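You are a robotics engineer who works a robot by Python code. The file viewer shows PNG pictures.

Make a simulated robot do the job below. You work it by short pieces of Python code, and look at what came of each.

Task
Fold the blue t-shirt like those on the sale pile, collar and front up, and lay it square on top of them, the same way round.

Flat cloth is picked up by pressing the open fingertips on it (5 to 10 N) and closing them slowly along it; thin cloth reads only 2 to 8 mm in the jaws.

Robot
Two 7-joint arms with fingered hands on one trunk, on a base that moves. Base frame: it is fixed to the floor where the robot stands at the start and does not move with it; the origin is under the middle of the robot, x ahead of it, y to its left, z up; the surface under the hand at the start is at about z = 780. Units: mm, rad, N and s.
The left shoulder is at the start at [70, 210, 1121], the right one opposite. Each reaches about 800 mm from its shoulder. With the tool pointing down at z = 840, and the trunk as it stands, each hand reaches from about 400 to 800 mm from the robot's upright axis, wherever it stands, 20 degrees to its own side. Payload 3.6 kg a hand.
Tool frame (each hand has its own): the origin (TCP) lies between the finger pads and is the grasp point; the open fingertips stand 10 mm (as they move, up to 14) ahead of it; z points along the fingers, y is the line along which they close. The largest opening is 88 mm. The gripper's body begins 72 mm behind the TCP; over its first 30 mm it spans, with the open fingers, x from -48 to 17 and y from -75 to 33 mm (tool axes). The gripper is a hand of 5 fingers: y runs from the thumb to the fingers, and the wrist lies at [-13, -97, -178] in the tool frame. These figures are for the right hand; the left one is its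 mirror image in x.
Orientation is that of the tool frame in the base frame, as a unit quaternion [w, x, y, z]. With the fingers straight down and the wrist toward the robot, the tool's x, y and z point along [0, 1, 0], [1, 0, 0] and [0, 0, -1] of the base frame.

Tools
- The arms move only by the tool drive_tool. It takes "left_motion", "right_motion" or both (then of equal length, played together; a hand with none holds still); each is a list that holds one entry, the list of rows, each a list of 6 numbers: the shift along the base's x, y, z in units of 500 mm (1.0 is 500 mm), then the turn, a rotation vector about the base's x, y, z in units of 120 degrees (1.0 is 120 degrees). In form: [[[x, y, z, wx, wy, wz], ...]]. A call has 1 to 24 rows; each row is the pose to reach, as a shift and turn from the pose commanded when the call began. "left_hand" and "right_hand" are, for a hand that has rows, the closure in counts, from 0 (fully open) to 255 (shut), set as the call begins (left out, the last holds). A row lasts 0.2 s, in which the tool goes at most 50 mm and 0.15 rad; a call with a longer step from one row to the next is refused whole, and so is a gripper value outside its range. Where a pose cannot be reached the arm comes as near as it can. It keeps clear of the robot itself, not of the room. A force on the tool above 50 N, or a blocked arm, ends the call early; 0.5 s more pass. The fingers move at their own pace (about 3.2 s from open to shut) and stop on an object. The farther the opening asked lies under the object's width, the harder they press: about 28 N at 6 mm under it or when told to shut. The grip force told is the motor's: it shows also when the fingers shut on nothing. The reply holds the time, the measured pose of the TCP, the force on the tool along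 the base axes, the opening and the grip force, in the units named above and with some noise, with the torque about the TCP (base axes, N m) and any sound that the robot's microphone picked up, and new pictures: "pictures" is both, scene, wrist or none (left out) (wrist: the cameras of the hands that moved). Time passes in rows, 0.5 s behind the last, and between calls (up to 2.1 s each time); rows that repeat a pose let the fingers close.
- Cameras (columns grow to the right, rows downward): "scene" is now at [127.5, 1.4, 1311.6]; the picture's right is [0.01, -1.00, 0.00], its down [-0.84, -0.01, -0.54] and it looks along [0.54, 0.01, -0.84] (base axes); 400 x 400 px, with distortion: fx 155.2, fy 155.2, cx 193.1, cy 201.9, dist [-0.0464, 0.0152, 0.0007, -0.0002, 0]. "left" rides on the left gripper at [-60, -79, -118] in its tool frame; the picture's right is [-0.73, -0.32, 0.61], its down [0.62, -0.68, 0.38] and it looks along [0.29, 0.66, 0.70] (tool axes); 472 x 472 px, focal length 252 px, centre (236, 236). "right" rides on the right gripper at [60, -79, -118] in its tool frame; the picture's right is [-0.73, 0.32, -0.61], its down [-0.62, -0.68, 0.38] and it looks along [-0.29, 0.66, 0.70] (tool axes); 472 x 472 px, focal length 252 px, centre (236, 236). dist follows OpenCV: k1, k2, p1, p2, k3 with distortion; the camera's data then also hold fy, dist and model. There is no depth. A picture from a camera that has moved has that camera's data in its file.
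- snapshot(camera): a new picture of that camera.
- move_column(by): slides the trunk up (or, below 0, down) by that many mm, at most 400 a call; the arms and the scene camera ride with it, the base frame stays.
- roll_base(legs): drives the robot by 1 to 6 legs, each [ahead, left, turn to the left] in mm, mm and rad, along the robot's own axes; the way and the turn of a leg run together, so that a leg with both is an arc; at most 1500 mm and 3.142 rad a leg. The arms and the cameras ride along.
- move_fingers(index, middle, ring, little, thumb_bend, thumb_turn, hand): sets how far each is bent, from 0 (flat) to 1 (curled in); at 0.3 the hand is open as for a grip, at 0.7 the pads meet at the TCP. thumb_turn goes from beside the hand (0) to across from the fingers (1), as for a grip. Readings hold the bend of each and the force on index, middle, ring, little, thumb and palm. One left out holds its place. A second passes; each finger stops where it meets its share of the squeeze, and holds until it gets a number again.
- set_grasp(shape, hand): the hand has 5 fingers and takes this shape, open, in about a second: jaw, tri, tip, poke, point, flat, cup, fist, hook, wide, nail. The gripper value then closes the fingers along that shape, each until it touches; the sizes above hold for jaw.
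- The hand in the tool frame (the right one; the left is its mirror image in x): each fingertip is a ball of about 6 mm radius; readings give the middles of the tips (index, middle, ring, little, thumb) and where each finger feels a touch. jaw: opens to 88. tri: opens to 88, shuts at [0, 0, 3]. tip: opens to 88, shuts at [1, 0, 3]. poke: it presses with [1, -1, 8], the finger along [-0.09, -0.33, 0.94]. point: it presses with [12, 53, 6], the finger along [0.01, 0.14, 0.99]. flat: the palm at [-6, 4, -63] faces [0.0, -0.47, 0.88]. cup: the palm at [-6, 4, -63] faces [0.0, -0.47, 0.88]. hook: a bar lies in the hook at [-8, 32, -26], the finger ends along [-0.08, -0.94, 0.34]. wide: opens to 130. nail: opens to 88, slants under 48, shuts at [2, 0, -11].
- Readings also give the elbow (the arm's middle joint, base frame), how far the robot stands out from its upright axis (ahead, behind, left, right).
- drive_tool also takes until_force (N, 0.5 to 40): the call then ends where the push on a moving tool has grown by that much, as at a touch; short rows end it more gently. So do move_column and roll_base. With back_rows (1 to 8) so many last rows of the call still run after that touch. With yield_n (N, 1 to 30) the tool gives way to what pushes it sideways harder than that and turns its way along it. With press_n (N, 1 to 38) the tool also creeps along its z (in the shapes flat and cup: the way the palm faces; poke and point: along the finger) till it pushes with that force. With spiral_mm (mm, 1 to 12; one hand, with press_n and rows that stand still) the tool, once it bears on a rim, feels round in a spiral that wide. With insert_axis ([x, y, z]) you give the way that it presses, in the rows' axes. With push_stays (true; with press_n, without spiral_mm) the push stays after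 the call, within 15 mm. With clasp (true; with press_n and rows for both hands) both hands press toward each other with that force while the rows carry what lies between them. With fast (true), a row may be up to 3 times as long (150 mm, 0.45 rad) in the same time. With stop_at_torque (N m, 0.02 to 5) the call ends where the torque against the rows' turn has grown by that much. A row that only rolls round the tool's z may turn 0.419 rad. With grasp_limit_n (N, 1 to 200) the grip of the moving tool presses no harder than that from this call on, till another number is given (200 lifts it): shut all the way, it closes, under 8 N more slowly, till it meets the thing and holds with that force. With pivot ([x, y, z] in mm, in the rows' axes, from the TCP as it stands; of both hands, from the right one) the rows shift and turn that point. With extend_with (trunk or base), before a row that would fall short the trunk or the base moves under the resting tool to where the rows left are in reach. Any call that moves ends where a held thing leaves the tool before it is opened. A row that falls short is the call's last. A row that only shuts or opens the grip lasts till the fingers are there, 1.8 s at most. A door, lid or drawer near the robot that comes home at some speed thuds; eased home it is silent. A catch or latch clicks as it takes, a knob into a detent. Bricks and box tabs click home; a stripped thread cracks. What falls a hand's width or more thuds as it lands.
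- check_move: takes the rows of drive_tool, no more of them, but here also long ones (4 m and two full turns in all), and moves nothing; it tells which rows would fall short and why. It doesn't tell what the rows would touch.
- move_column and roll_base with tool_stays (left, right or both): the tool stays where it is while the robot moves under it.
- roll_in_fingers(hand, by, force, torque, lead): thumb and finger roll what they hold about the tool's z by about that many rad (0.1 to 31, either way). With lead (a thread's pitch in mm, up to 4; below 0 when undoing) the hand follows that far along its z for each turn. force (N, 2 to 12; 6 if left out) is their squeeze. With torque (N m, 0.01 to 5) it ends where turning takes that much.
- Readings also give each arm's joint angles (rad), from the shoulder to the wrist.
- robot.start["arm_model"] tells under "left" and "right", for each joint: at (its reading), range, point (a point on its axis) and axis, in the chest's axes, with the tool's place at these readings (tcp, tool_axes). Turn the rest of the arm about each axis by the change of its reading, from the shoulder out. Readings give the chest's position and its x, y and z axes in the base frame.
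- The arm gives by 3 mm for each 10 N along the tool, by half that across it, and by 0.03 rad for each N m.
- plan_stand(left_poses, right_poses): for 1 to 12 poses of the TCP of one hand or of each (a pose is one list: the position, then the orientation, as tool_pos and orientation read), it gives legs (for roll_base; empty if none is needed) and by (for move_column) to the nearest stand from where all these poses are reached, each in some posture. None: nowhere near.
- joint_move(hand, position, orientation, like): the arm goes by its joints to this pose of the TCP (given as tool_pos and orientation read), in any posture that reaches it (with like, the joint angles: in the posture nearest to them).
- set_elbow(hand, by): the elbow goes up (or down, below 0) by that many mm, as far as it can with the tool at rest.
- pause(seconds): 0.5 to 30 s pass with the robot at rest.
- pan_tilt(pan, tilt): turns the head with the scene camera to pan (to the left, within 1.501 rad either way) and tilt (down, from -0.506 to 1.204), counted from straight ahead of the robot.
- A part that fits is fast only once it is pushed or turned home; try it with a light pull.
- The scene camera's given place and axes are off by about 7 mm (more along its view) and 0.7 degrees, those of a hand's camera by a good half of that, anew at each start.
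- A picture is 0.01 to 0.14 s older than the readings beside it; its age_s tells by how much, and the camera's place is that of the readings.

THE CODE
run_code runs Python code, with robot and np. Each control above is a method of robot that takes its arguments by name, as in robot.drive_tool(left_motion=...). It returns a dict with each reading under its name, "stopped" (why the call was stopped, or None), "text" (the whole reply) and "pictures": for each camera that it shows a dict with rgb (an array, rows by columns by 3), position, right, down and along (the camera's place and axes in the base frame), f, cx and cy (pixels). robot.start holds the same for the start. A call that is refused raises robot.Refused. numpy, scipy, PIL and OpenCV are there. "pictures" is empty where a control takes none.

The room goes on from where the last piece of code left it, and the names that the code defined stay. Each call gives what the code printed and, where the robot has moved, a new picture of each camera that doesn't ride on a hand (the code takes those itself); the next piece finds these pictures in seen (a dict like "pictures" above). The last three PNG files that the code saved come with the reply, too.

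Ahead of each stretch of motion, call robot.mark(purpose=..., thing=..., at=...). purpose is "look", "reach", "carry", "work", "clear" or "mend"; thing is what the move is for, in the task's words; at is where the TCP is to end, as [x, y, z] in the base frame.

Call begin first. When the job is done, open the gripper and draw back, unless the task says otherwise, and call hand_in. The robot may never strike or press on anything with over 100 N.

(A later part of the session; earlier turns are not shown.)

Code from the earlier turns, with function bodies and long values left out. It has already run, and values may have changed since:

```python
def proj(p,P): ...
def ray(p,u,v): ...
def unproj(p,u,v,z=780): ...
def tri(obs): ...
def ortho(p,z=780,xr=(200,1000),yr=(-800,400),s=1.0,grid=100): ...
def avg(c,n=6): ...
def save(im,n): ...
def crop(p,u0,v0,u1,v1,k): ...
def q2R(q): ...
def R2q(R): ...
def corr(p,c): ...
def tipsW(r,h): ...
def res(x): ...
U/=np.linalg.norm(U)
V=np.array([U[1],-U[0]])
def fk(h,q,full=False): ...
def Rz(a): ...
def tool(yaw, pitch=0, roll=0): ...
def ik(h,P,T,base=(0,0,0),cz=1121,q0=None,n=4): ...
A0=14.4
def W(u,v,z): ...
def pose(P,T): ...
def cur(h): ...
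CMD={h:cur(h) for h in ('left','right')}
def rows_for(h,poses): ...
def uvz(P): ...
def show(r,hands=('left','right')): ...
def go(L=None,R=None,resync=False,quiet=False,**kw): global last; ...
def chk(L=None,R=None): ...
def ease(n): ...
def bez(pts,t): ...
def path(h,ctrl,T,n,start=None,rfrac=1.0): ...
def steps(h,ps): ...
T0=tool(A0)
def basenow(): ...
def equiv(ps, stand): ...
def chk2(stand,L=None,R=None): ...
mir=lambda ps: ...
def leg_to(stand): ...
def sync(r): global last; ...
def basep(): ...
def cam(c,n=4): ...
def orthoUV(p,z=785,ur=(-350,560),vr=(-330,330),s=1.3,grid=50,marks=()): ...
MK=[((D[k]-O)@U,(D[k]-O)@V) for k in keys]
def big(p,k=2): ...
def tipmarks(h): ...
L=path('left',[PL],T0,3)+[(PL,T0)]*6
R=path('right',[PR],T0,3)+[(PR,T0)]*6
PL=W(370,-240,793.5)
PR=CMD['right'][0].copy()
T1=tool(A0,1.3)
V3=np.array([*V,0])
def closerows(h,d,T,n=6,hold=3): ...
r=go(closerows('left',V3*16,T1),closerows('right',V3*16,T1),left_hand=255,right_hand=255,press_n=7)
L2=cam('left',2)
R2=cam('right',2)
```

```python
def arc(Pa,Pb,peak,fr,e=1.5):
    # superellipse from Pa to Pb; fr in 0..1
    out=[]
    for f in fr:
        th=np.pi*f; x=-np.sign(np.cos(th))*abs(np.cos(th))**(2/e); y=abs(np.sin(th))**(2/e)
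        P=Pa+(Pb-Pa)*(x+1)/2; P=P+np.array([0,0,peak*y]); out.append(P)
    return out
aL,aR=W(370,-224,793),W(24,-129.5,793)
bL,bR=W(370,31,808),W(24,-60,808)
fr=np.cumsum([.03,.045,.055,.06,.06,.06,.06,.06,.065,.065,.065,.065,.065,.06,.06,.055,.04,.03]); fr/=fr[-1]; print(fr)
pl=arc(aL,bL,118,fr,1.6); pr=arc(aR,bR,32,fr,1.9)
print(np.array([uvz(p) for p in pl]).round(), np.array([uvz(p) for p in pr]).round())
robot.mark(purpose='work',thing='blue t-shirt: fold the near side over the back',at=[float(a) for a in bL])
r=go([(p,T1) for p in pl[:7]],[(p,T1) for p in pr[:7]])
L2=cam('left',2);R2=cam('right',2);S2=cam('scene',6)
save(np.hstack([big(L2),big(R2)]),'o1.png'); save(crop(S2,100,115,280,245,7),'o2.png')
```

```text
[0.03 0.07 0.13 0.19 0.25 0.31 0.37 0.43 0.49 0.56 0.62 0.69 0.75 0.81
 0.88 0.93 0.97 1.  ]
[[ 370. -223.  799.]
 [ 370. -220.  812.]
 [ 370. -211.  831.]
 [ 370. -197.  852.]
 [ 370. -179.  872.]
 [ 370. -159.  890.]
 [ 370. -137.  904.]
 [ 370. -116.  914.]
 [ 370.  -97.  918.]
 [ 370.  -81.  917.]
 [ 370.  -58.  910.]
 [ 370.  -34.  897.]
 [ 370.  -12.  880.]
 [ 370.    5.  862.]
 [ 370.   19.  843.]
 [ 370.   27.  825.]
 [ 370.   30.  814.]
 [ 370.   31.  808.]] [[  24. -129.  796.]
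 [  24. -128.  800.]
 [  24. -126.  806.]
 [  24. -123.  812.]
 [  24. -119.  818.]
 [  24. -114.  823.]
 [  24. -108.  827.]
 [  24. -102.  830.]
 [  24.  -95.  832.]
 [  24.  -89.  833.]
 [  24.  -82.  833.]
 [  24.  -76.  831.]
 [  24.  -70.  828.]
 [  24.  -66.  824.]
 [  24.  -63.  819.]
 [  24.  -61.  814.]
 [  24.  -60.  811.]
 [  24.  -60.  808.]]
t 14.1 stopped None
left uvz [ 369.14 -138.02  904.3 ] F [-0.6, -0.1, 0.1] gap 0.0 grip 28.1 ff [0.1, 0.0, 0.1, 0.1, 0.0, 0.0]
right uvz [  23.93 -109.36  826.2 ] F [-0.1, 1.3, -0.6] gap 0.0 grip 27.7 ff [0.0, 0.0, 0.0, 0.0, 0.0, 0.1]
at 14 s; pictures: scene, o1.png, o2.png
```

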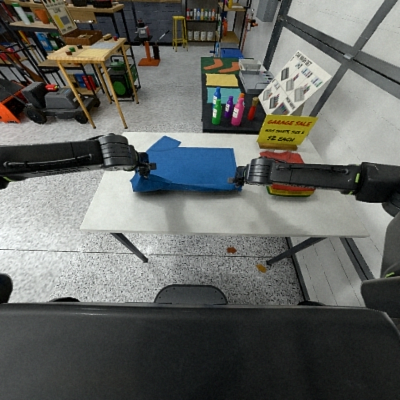

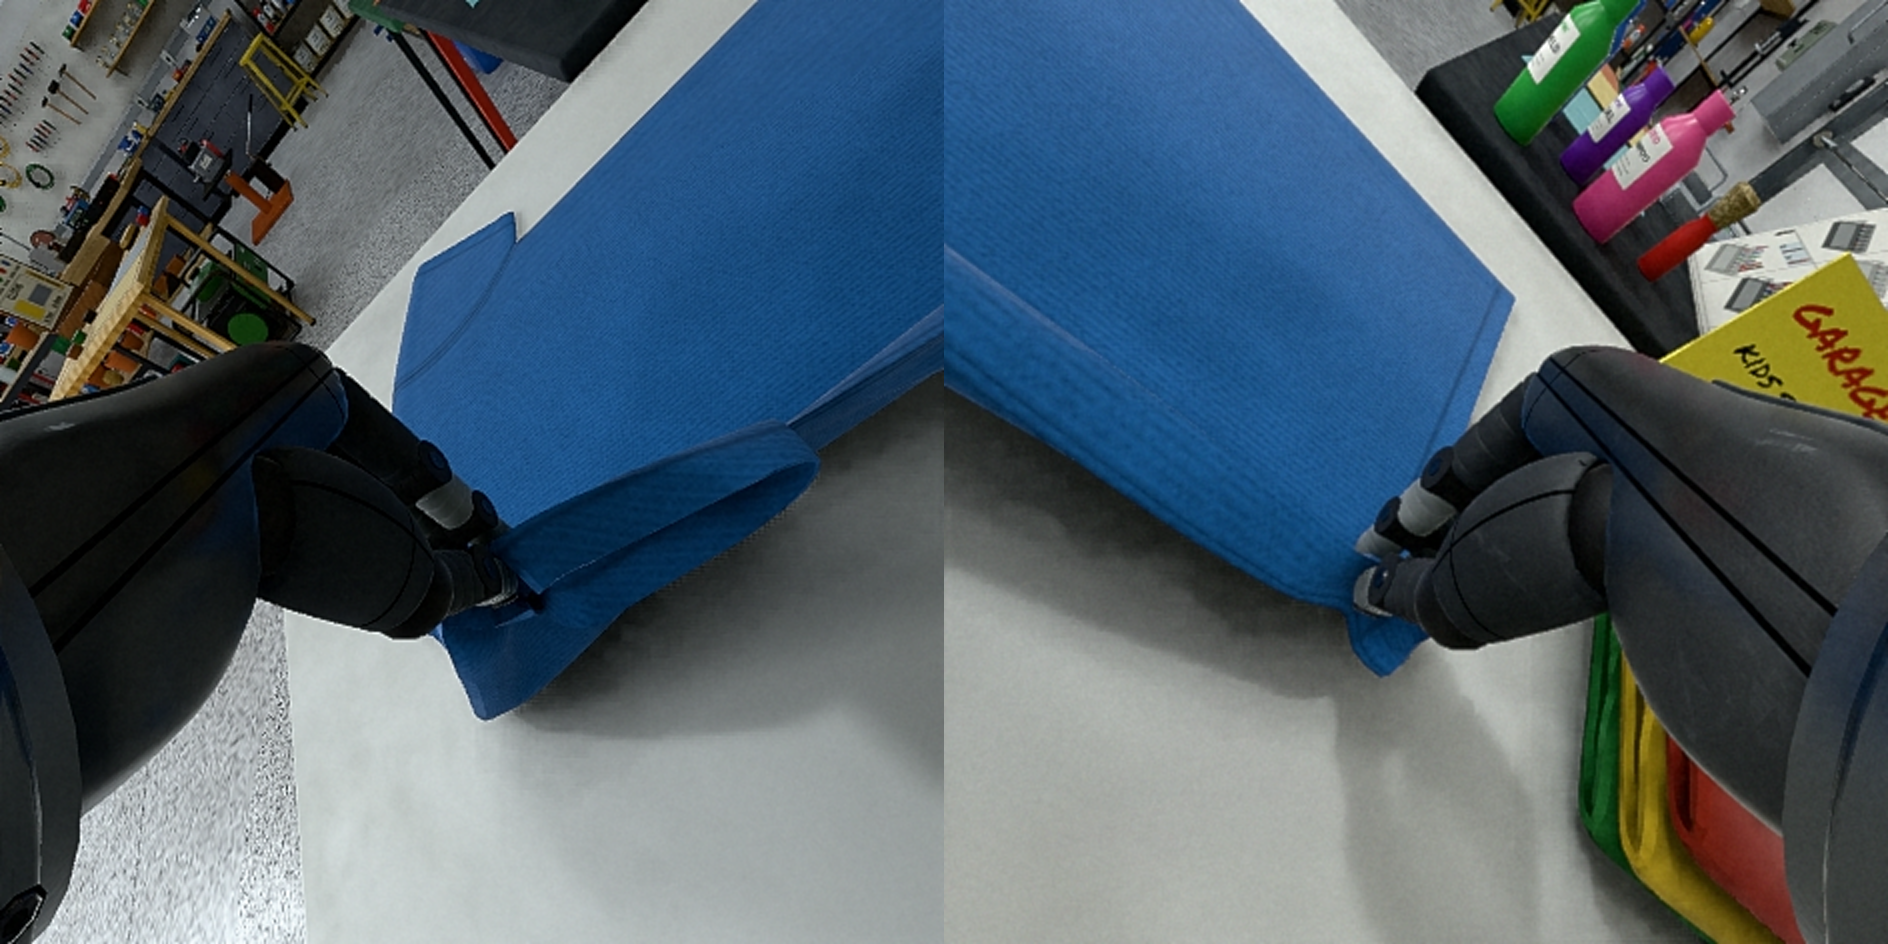

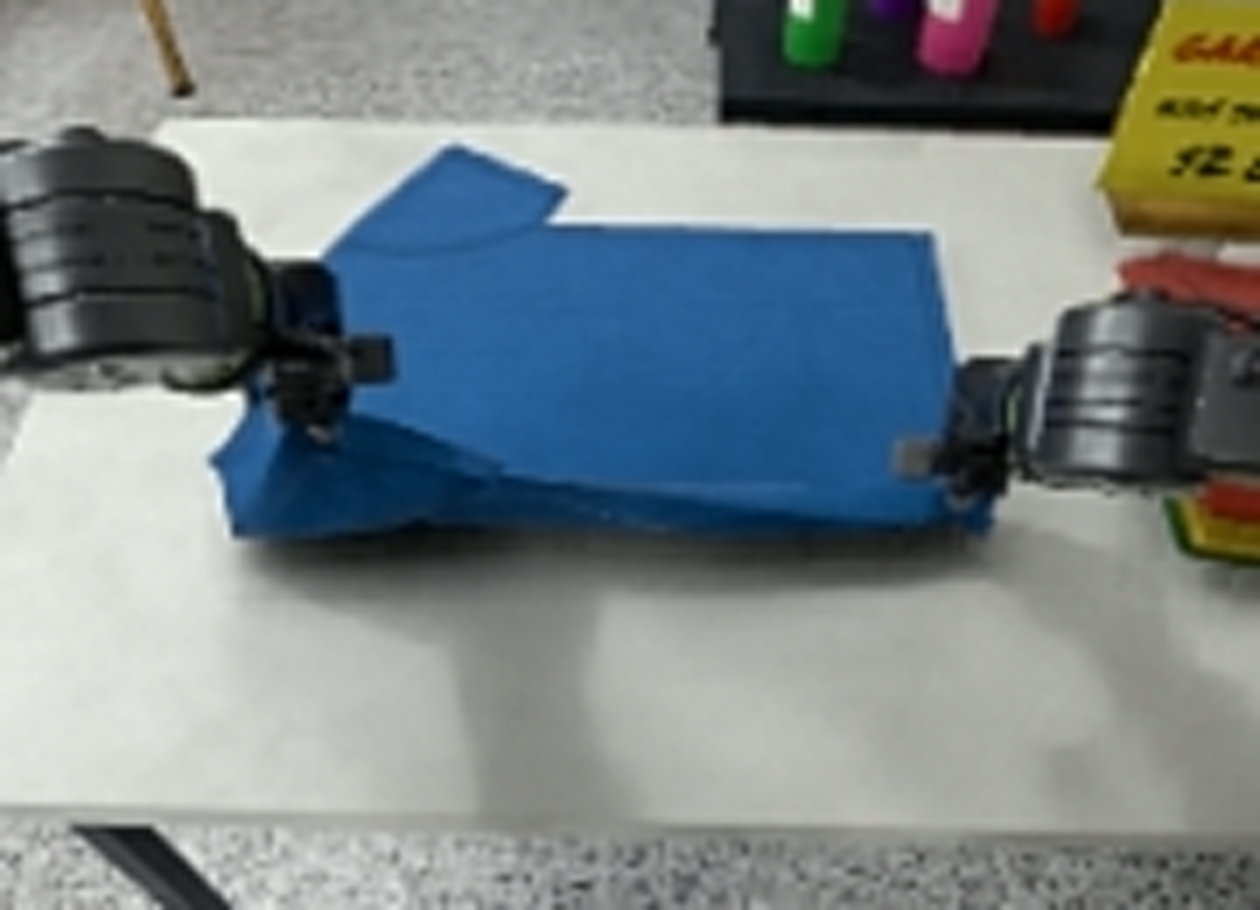

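```python
bL,bR=W(370,34,814),W(24,-58,816)
pl=arc(aL,bL,116,fr,1.6); pr=arc(aR,bR,32,fr,1.9)
n=11
for pL,pR in ((-45,-55),(-55,-65),(-35,-45)):
    e=np.minimum(1,np.arange(1,n+1)/9)
    L=[(p,tool(A0,1.3+(pL-1.3)*k)) for p,k in zip(pl[7:],e)]; R=[(p,tool(A0,1.3+(pR-1.3)*k)) for p,k in zip(pr[7:],e)]
    print(pL,pR,steps('left',L),steps('right',R)); chk(L,R)
save(orthoUV(S2,z=789,marks=MK),'o1.png')
```

```text
-45 -55 (np.float64(27.56605497897115), np.float64(0.08978749374148622)) (np.float64(9.497716030186066), np.float64(0.1091800409858676))
left hand would fall short: row 7, 8, 9, 10, 11 (row 7: joint 6 at its end (1 is at the shoulder); short by 10.0 mm and 0.035 rad; no clear posture reaches the last pose from here; it does with the base 200.0 mm ahead and 0.0 to the left; with extend_with the robot looks for a place from which the rows are in reach)
right hand would fall short: row 9, 10, 11 (row 9: joint 3, 6 at its end (1 is at the shoulder); short by 5.0 mm and 0.105 rad; no clear posture reaches the last pose from here; it does with the base 100.0 mm ahead and 0.0 to the left; it does with the tool turned by [0.297, -0.297, -0.297] rad about the base axes; with extend_with the robot looks for a place from which the rows are in reach)
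left fingertips at the last pose, as now bent (base frame): [[602.0, 137.0, 809.0], [598.0, 151.0, 809.0], [594.0, 165.0, 814.0], [601.0, 180.0, 821.0], [595.0, 141.0, 816.0]]
right fingertips at the last pose, as now bent (base frame): [[595.0, -211.0, 811.0], [600.0, -224.0, 812.0], [603.0, -238.0, 817.0], [616.0, -248.0, 821.0], [592.0, -217.0, 820.0]]
-55 -65 (np.float64(27.56605497897115), np.float64(0.1091800409858676)) (np.float64(9.497716030186066), np.float64(0.12857258823024914))
left hand would fall short: row 7, 8, 9, 10, 11 (row 7: joint 6 at its end (1 is at the shoulder); short by 26.0 mm and 0.122 rad; no clear posture reaches the last pose from here; it does with the base 200.0 mm ahead and 0.0 to the left; with extend_with the robot looks for a place from which the rows are in reach)
right hand would fall short: row 8, 9, 10, 11 (row 8: joint 6 at its end (1 is at the shoulder); short by 6.0 mm and 0.14 rad; no clear posture reaches the last pose from here; it does with the base 200.0 mm ahead and 0.0 to the left; it does with the tool turned by [0.122, -0.506, 0.0] rad about the base axes; with extend_with the robot looks for a place from which the rows are in reach)
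left fingertips at the last pose, as now bent (base frame): [[601.0, 136.0, 810.0], [598.0, 151.0, 810.0], [594.0, 165.0, 815.0], [602.0, 180.0, 820.0], [596.0, 141.0, 818.0]]
right fingertips at the last pose, as now bent (base frame): [[595.0, -211.0, 812.0], [599.0, -224.0, 812.0], [604.0, -238.0, 817.0], [617.0, -248.0, 820.0], [593.0, -217.0, 821.0]]
-35 -45 (np.float64(27.56605497897115), np.float64(0.07039494649710468)) (np.float64(9.497716030186066), np.float64(0.08978749374148622))
left hand would fall short: row 8, 9, 10, 11 (row 8: the arm is stretched; short by 13.0 mm and 0.035 rad; no clear posture reaches the last pose from here; it does with the base 100.0 mm ahead and 0.0 to the left; it does with the tool turned by [0.122, -0.506, 0.0] rad about the base axes; with extend_with the robot looks for a place from which the rows are in reach)
left fingertips at the last pose, as now bent (base frame): [[603.0, 137.0, 809.0], [599.0, 151.0, 809.0], [594.0, 164.0, 814.0], [599.0, 179.0, 823.0], [595.0, 141.0, 815.0]]
right fingertips at the last pose, as now bent (base frame): [[596.0, -211.0, 811.0], [600.0, -224.0, 811.0], [603.0, -238.0, 816.0], [615.0, -248.0, 823.0], [591.0, -217.0, 819.0]]
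at 14 s; pictures: scene, o1.png
```

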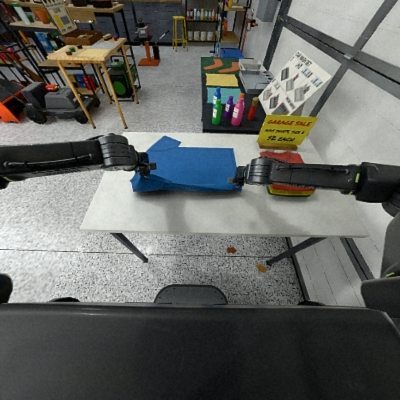

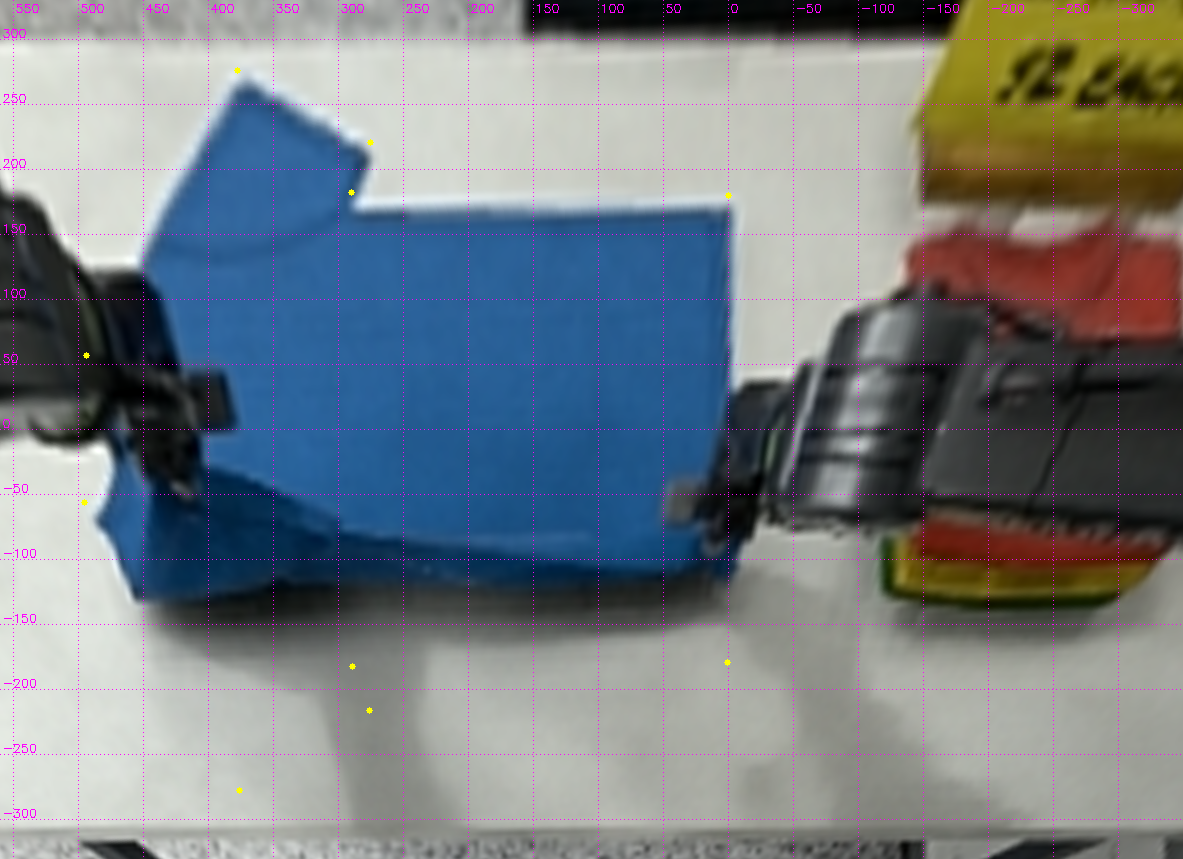

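```python
bL,bR=W(370,22,810),W(24,-66,816)
pl=arc(aL,bL,114,fr,1.6); pr=arc(aR,bR,31,fr,1.9)
for pL,pR in ((-25,-50),(-20,-47),(-15,-45)):
    e=np.minimum(1,np.arange(1,n+1)/9)
    L=[(p,tool(A0,1.3+(pL-1.3)*k)) for p,k in zip(pl[7:],e)]; R=[(p,tool(A0,1.3+(pR-1.3)*k)) for p,k in zip(pr[7:],e)]
    t=robot.check_move(left_motion=rows_for('left',L),right_motion=rows_for('right',R))['text']; print(pL,pR,t.split('\n')[0][:200])
    if 'every row' in t: break
if 'every row' in t:
    r=go(L,R)
    L2=cam('left',2);R2=cam('right',2);S2=cam('scene',6)
    save(np.hstack([big(L2),big(R2)]),'o1.png'); save(orthoUV(S2,z=795,marks=MK),'o2.png')
```

```text
-25 -50 every row is in reach
t 18.1 stopped None
left uvz [369.23  22.66 809.  ] F [-0.4, -0.3, 0.8] gap 0.0 grip 28.2 ff [0.0, 0.0, 0.0, 0.0, 0.0, 0.1]
right uvz [ 23.53 -66.82 813.6 ] F [0.0, 0.0, 0.7] gap 0.0 grip 28.1 ff [0.1, 0.0, 0.1, 0.1, 0.0, 0.0]
at 18 s; pictures: scene, o1.png, o2.png
```

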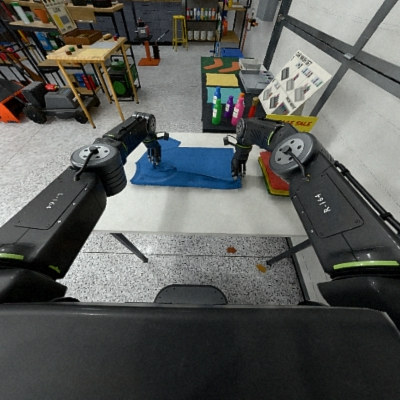

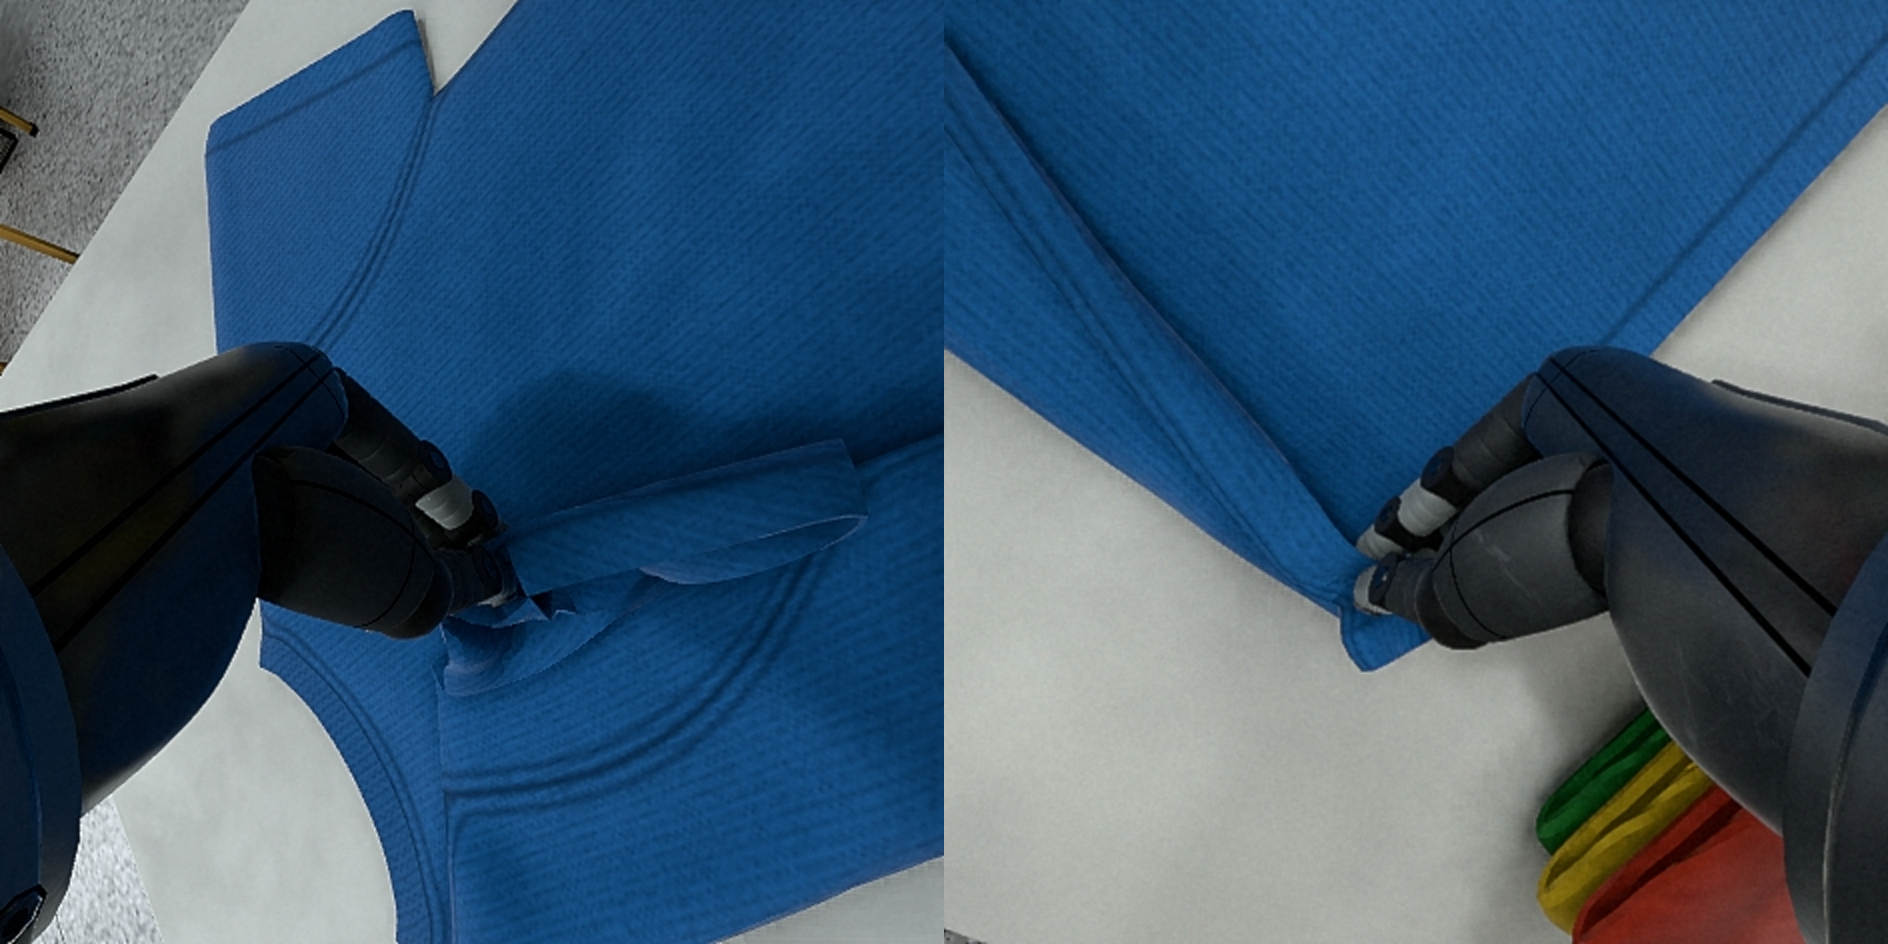

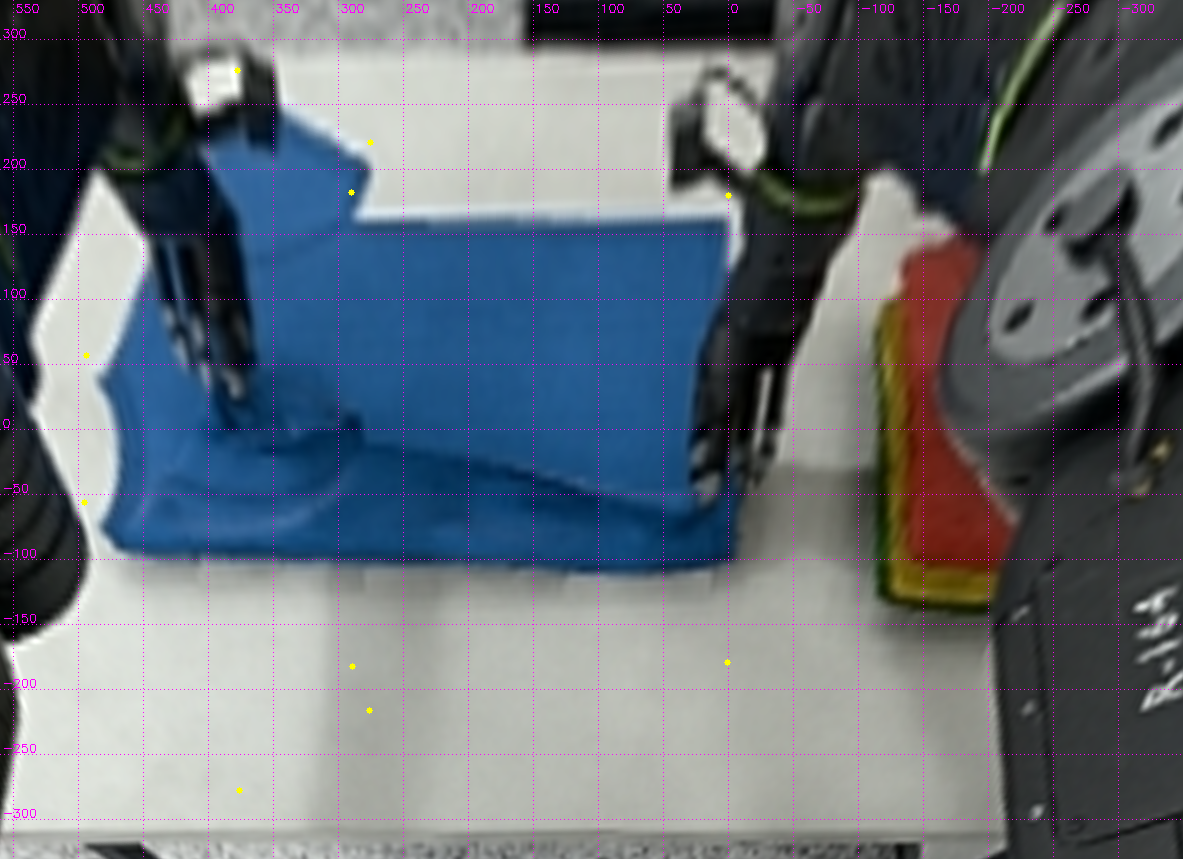

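```python
robot.mark(purpose='clear',thing='blue t-shirt: let go of the near flap',at=[float(a) for a in W(370,45,812)])
L=path('left',[W(370,42,810)],tool(A0,-10),6); R=path('right',[W(24,-42,815)],tool(A0,-28),6)
print(steps('left',L),steps('right',R))
r=go(L,R,left_hand=160,right_hand=160)
def look(z=795):
    global L2,R2,S2
    L2=cam('left',2);R2=cam('right',2);S2=cam('scene',6)
    save(np.hstack([big(L2),big(R2)]),'o1.png'); save(orthoUV(S2,z=z),'o2.png')
look()
```

```text
(np.float64(4.07407407407412), np.float64(0.05332950492204903)) (np.float64(4.893130875707609), np.float64(0.07821660721900521))
t 20.6 stopped None
left uvz [369.38  40.98 809.6 ] F [-1.4, -0.5, 0.4] gap 31.7 grip 0.0 ff [0.1, 0.1, 0.1, 0.1, 0.0, 0.1]
right uvz [ 23.18 -43.78 814.1 ] F [0.7, -0.3, 0.1] gap 32.6 grip 0.0 ff [0.1, 0.0, 0.0, 0.1, 0.1, 0.0]
at 21 s; pictures: scene, o1.png, o2.png
```

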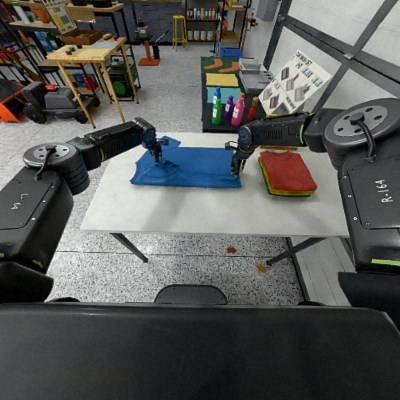

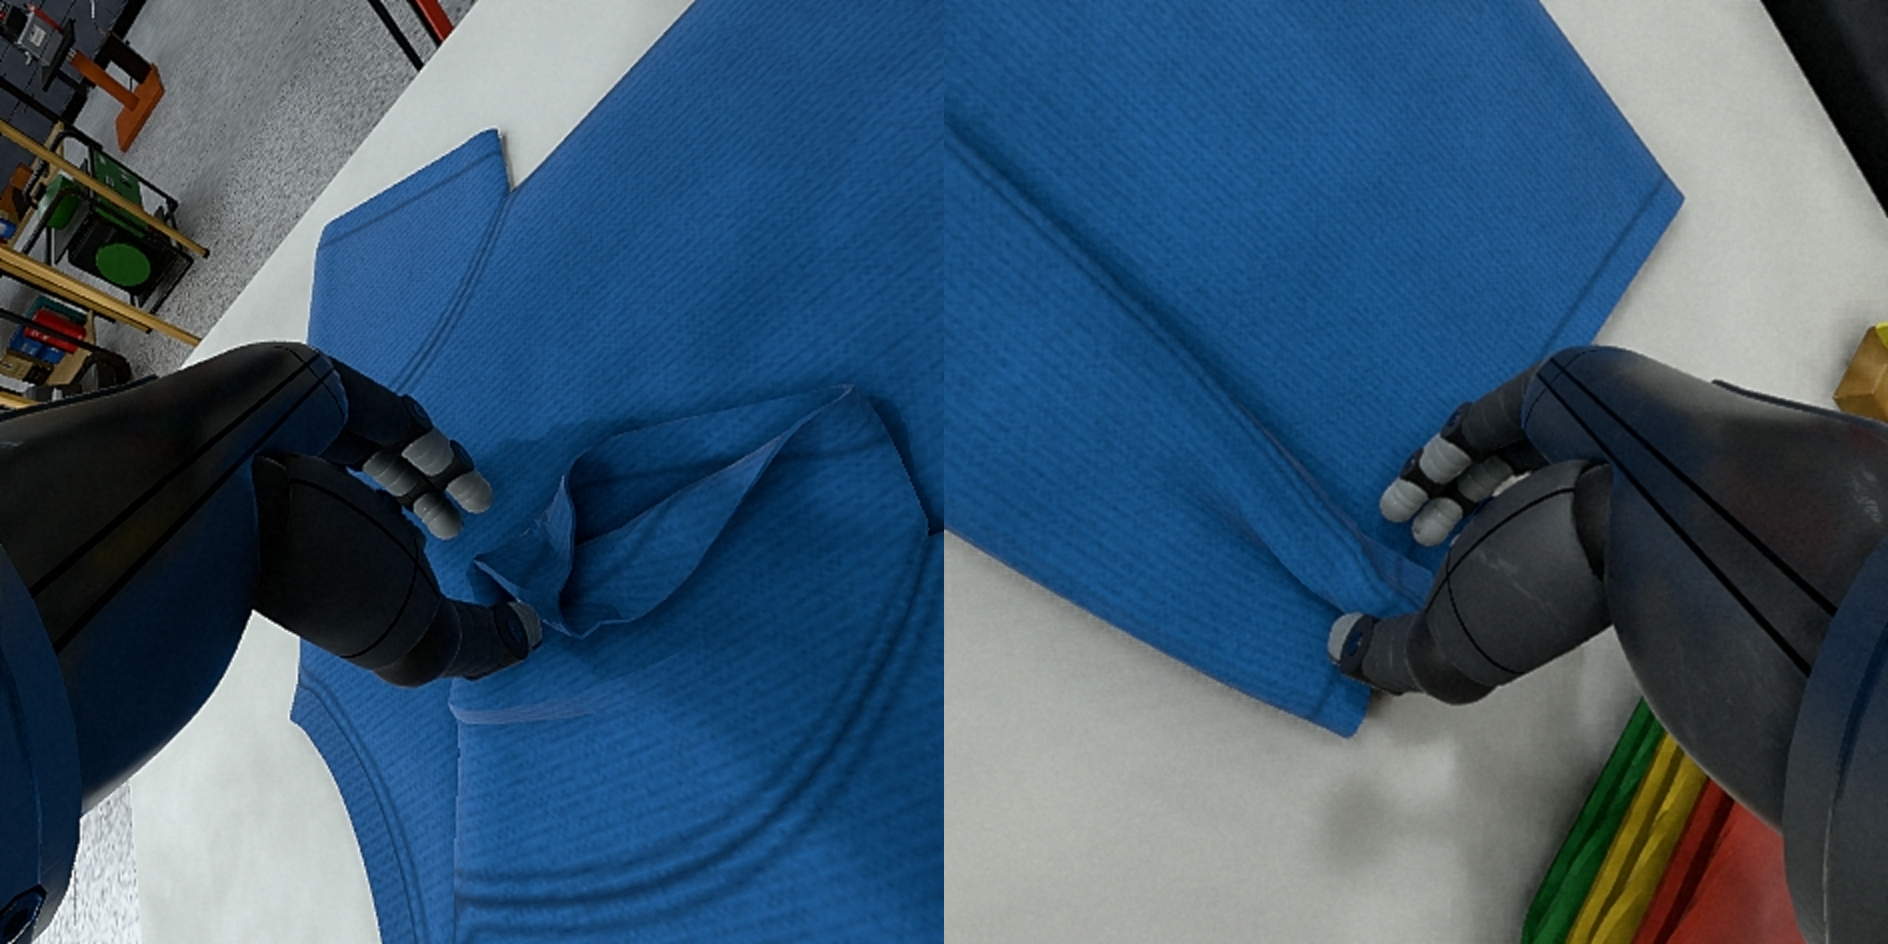

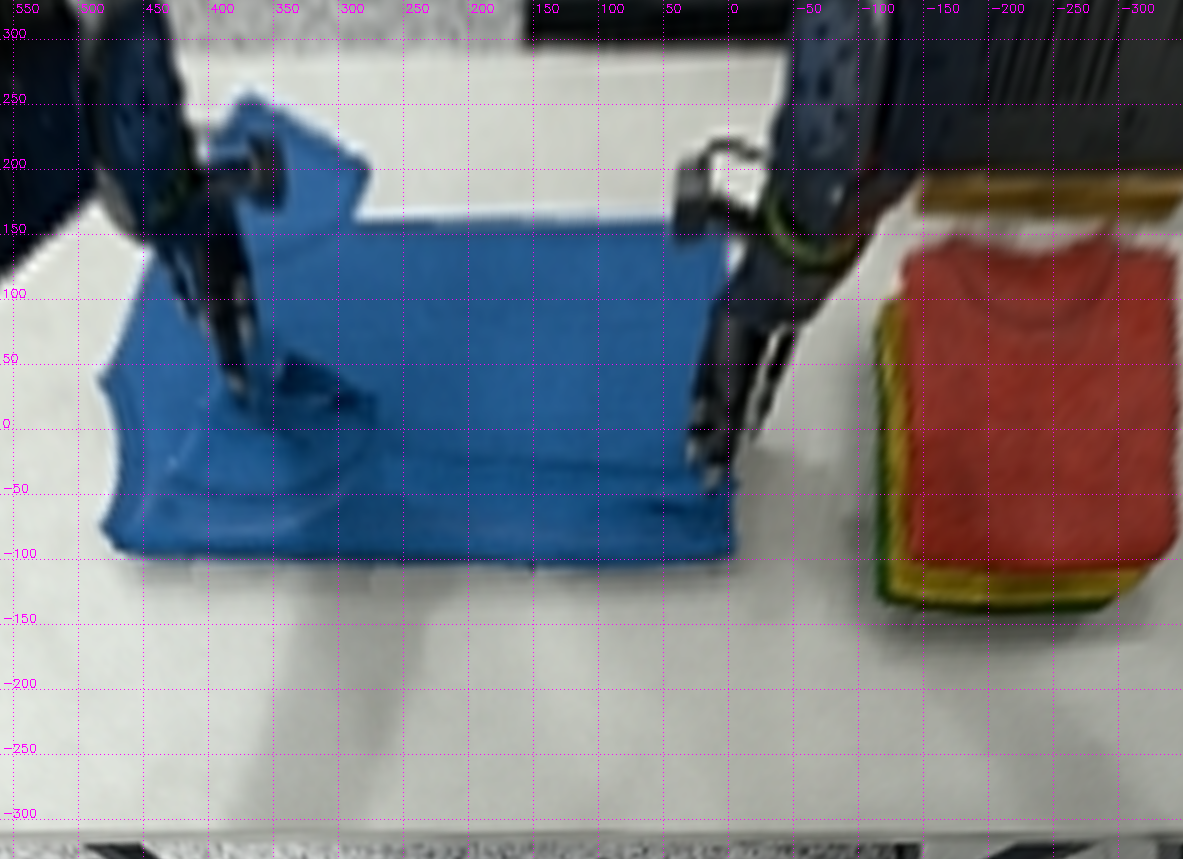

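```python
L=[(W(367,55,807),tool(A0,-5)),(W(364,72,805),tool(A0,1)),(W(362,90,804),tool(A0,7)),(W(362,106,806),tool(A0,10)),(W(364,112,818),tool(A0,11)),(W(367,100,838),tool(A0,8)),(W(370,80,850),tool(A0,4)),(W(370,66,853),tool(A0,0))]
R=[(W(24,-34,813),tool(A0,-21)),(W(24,-22,811),tool(A0,-14)),(W(24,-10,810),tool(A0,-7)),(W(24,2,812),tool(A0,-2)),(W(24,6,822),tool(A0,0)),(W(24,-2,838),T0),(W(24,-18,850),T0),(W(24,-28,853),T0)]
t=robot.check_move(left_motion=rows_for('left',L),right_motion=rows_for('right',R))['text']; print(t.split('\n')[0][:300],steps('left',L),steps('right',R))
if 'every row' in t:
    r=go(L,R); look(790)
```

```text
every row is in reach (np.float64(23.515952032609736), np.float64(0.10471975511965978)) (np.float64(19.999999999999993), np.float64(0.12217304763960316))
t 22.8 stopped None
left uvz [368.76  65.08 853.1 ] F [-0.6, 0.1, -0.5] gap 31.7 grip 0.1 ff [0.1, 0.0, 0.1, 0.1, 0.0, 0.1]
right uvz [ 23.45 -29.16 852.4 ] F [0.6, 0.9, -0.2] gap 32.3 grip 0.1 ff [0.0, 0.0, 0.0, 0.1, 0.0, 0.0]
at 23 s; pictures: scene, o1.png, o2.png
```

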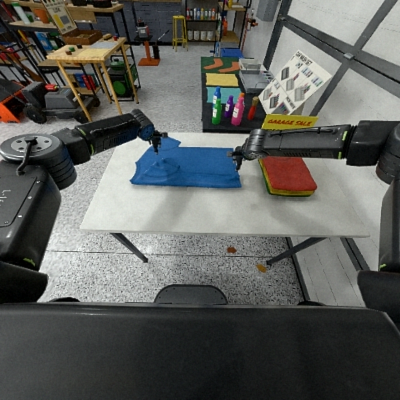

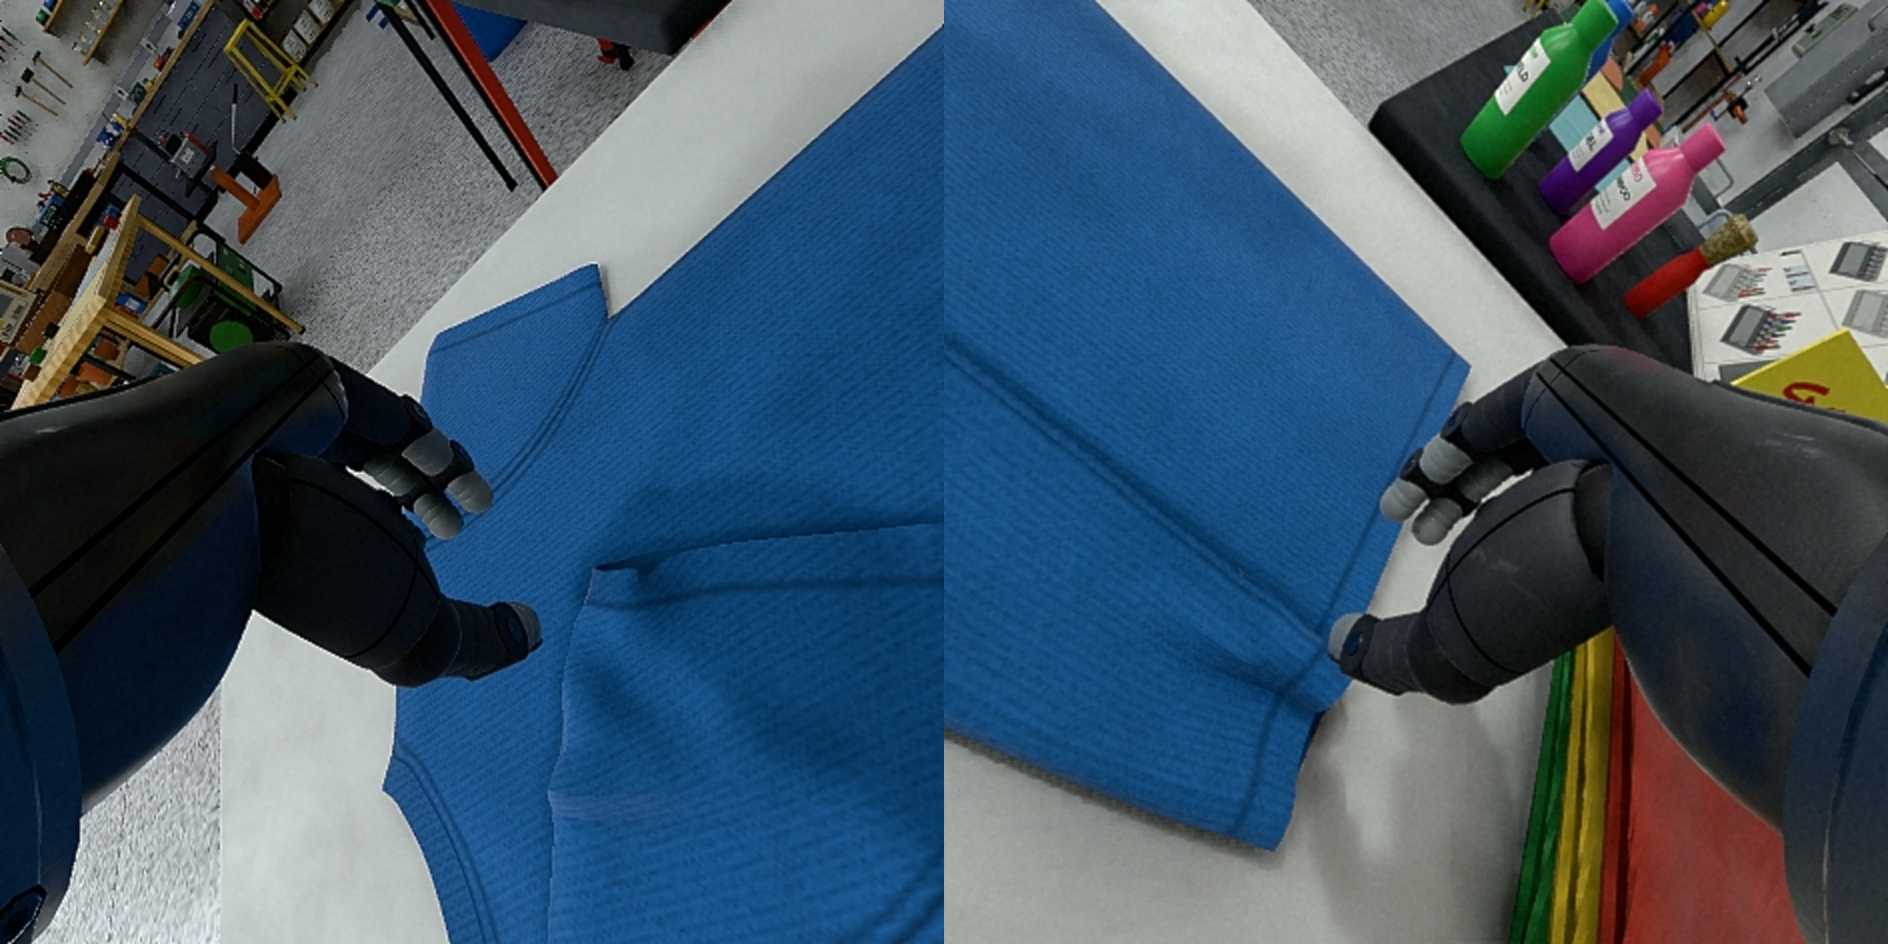

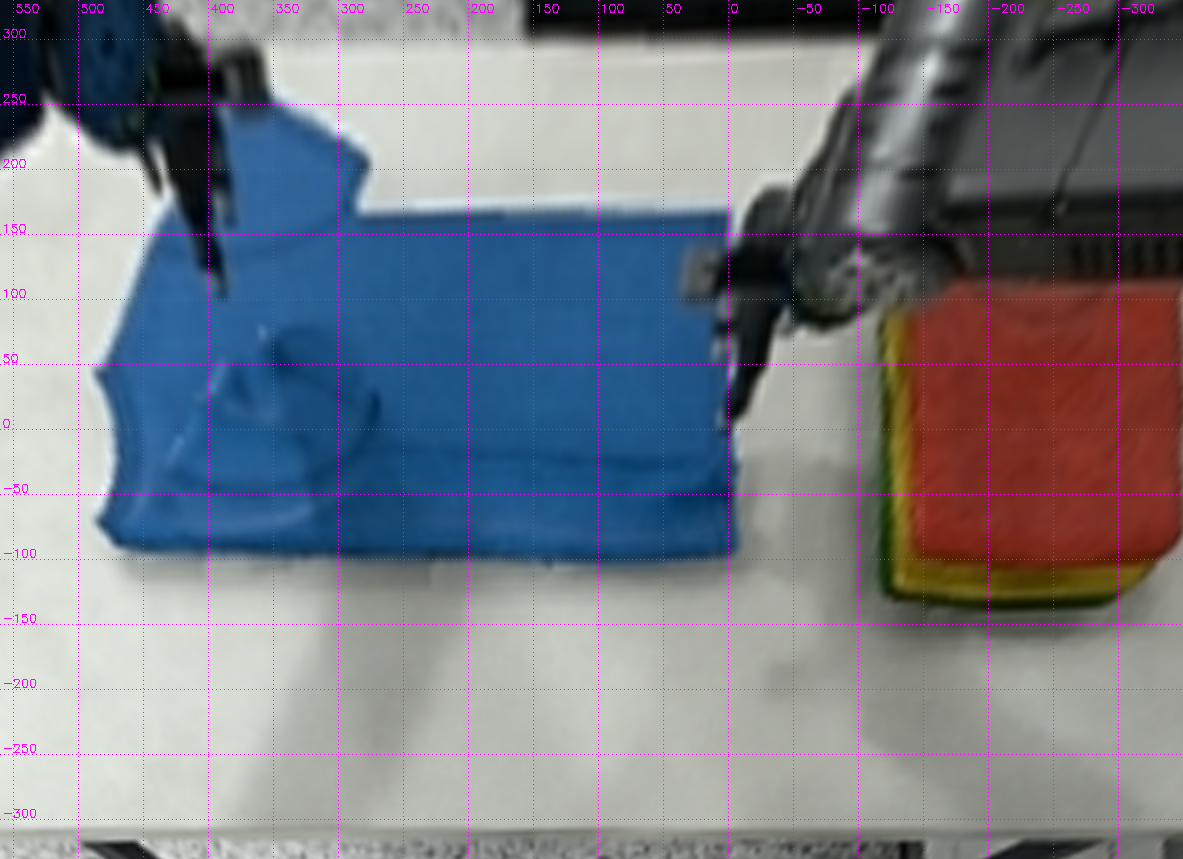

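```python
robot.mark(purpose='reach',thing='blue t-shirt, far sleeve and hem corner',at=[float(a) for a in W(368,228,792)])
lg=leg_to((205,-495,A0)); print(lg)
r=robot.roll_base(legs=[lg]); sync(r); show(r); basep()
L2=cam('left',2);R2=cam('right',2);S2=cam('scene',6)
save(np.hstack([big(L2),big(R2)]),'o1.png'); save(orthoUV(S2,z=789),'o2.png')
save(np.hstack([orthoUV(L2,z=788,ur=(250,450),vr=(130,310),s=4,grid=20,marks=tipmarks('left')),orthoUV(R2,z=788,ur=(-40,160),vr=(40,220),s=4,grid=20,marks=tipmarks('right'))]),'o3.png')
```

```text
[161.05483913786077, -0.8874632542292187, -0.004672587712816552]
t 24.8 stopped None
left uvz [365.14 227.39 852.  ] F [0.0, -0.1, 0.6] gap 31.7 grip 0.0 ff [0.0, 0.0, 0.0, 0.0, 0.0, 0.0]
right uvz [ 20.76 131.53 851.3 ] F [0.0, 0.2, -0.9] gap 32.3 grip 0.0 ff [0.1, 0.0, 0.1, 0.0, 0.0, 0.0]
base uv [ 202.08 -489.89] heading 14.610423775835992 chest [140.8, -149.1, 1120.7]
at 25 s; pictures: scene, o1.png, o2.png, o3.png
```

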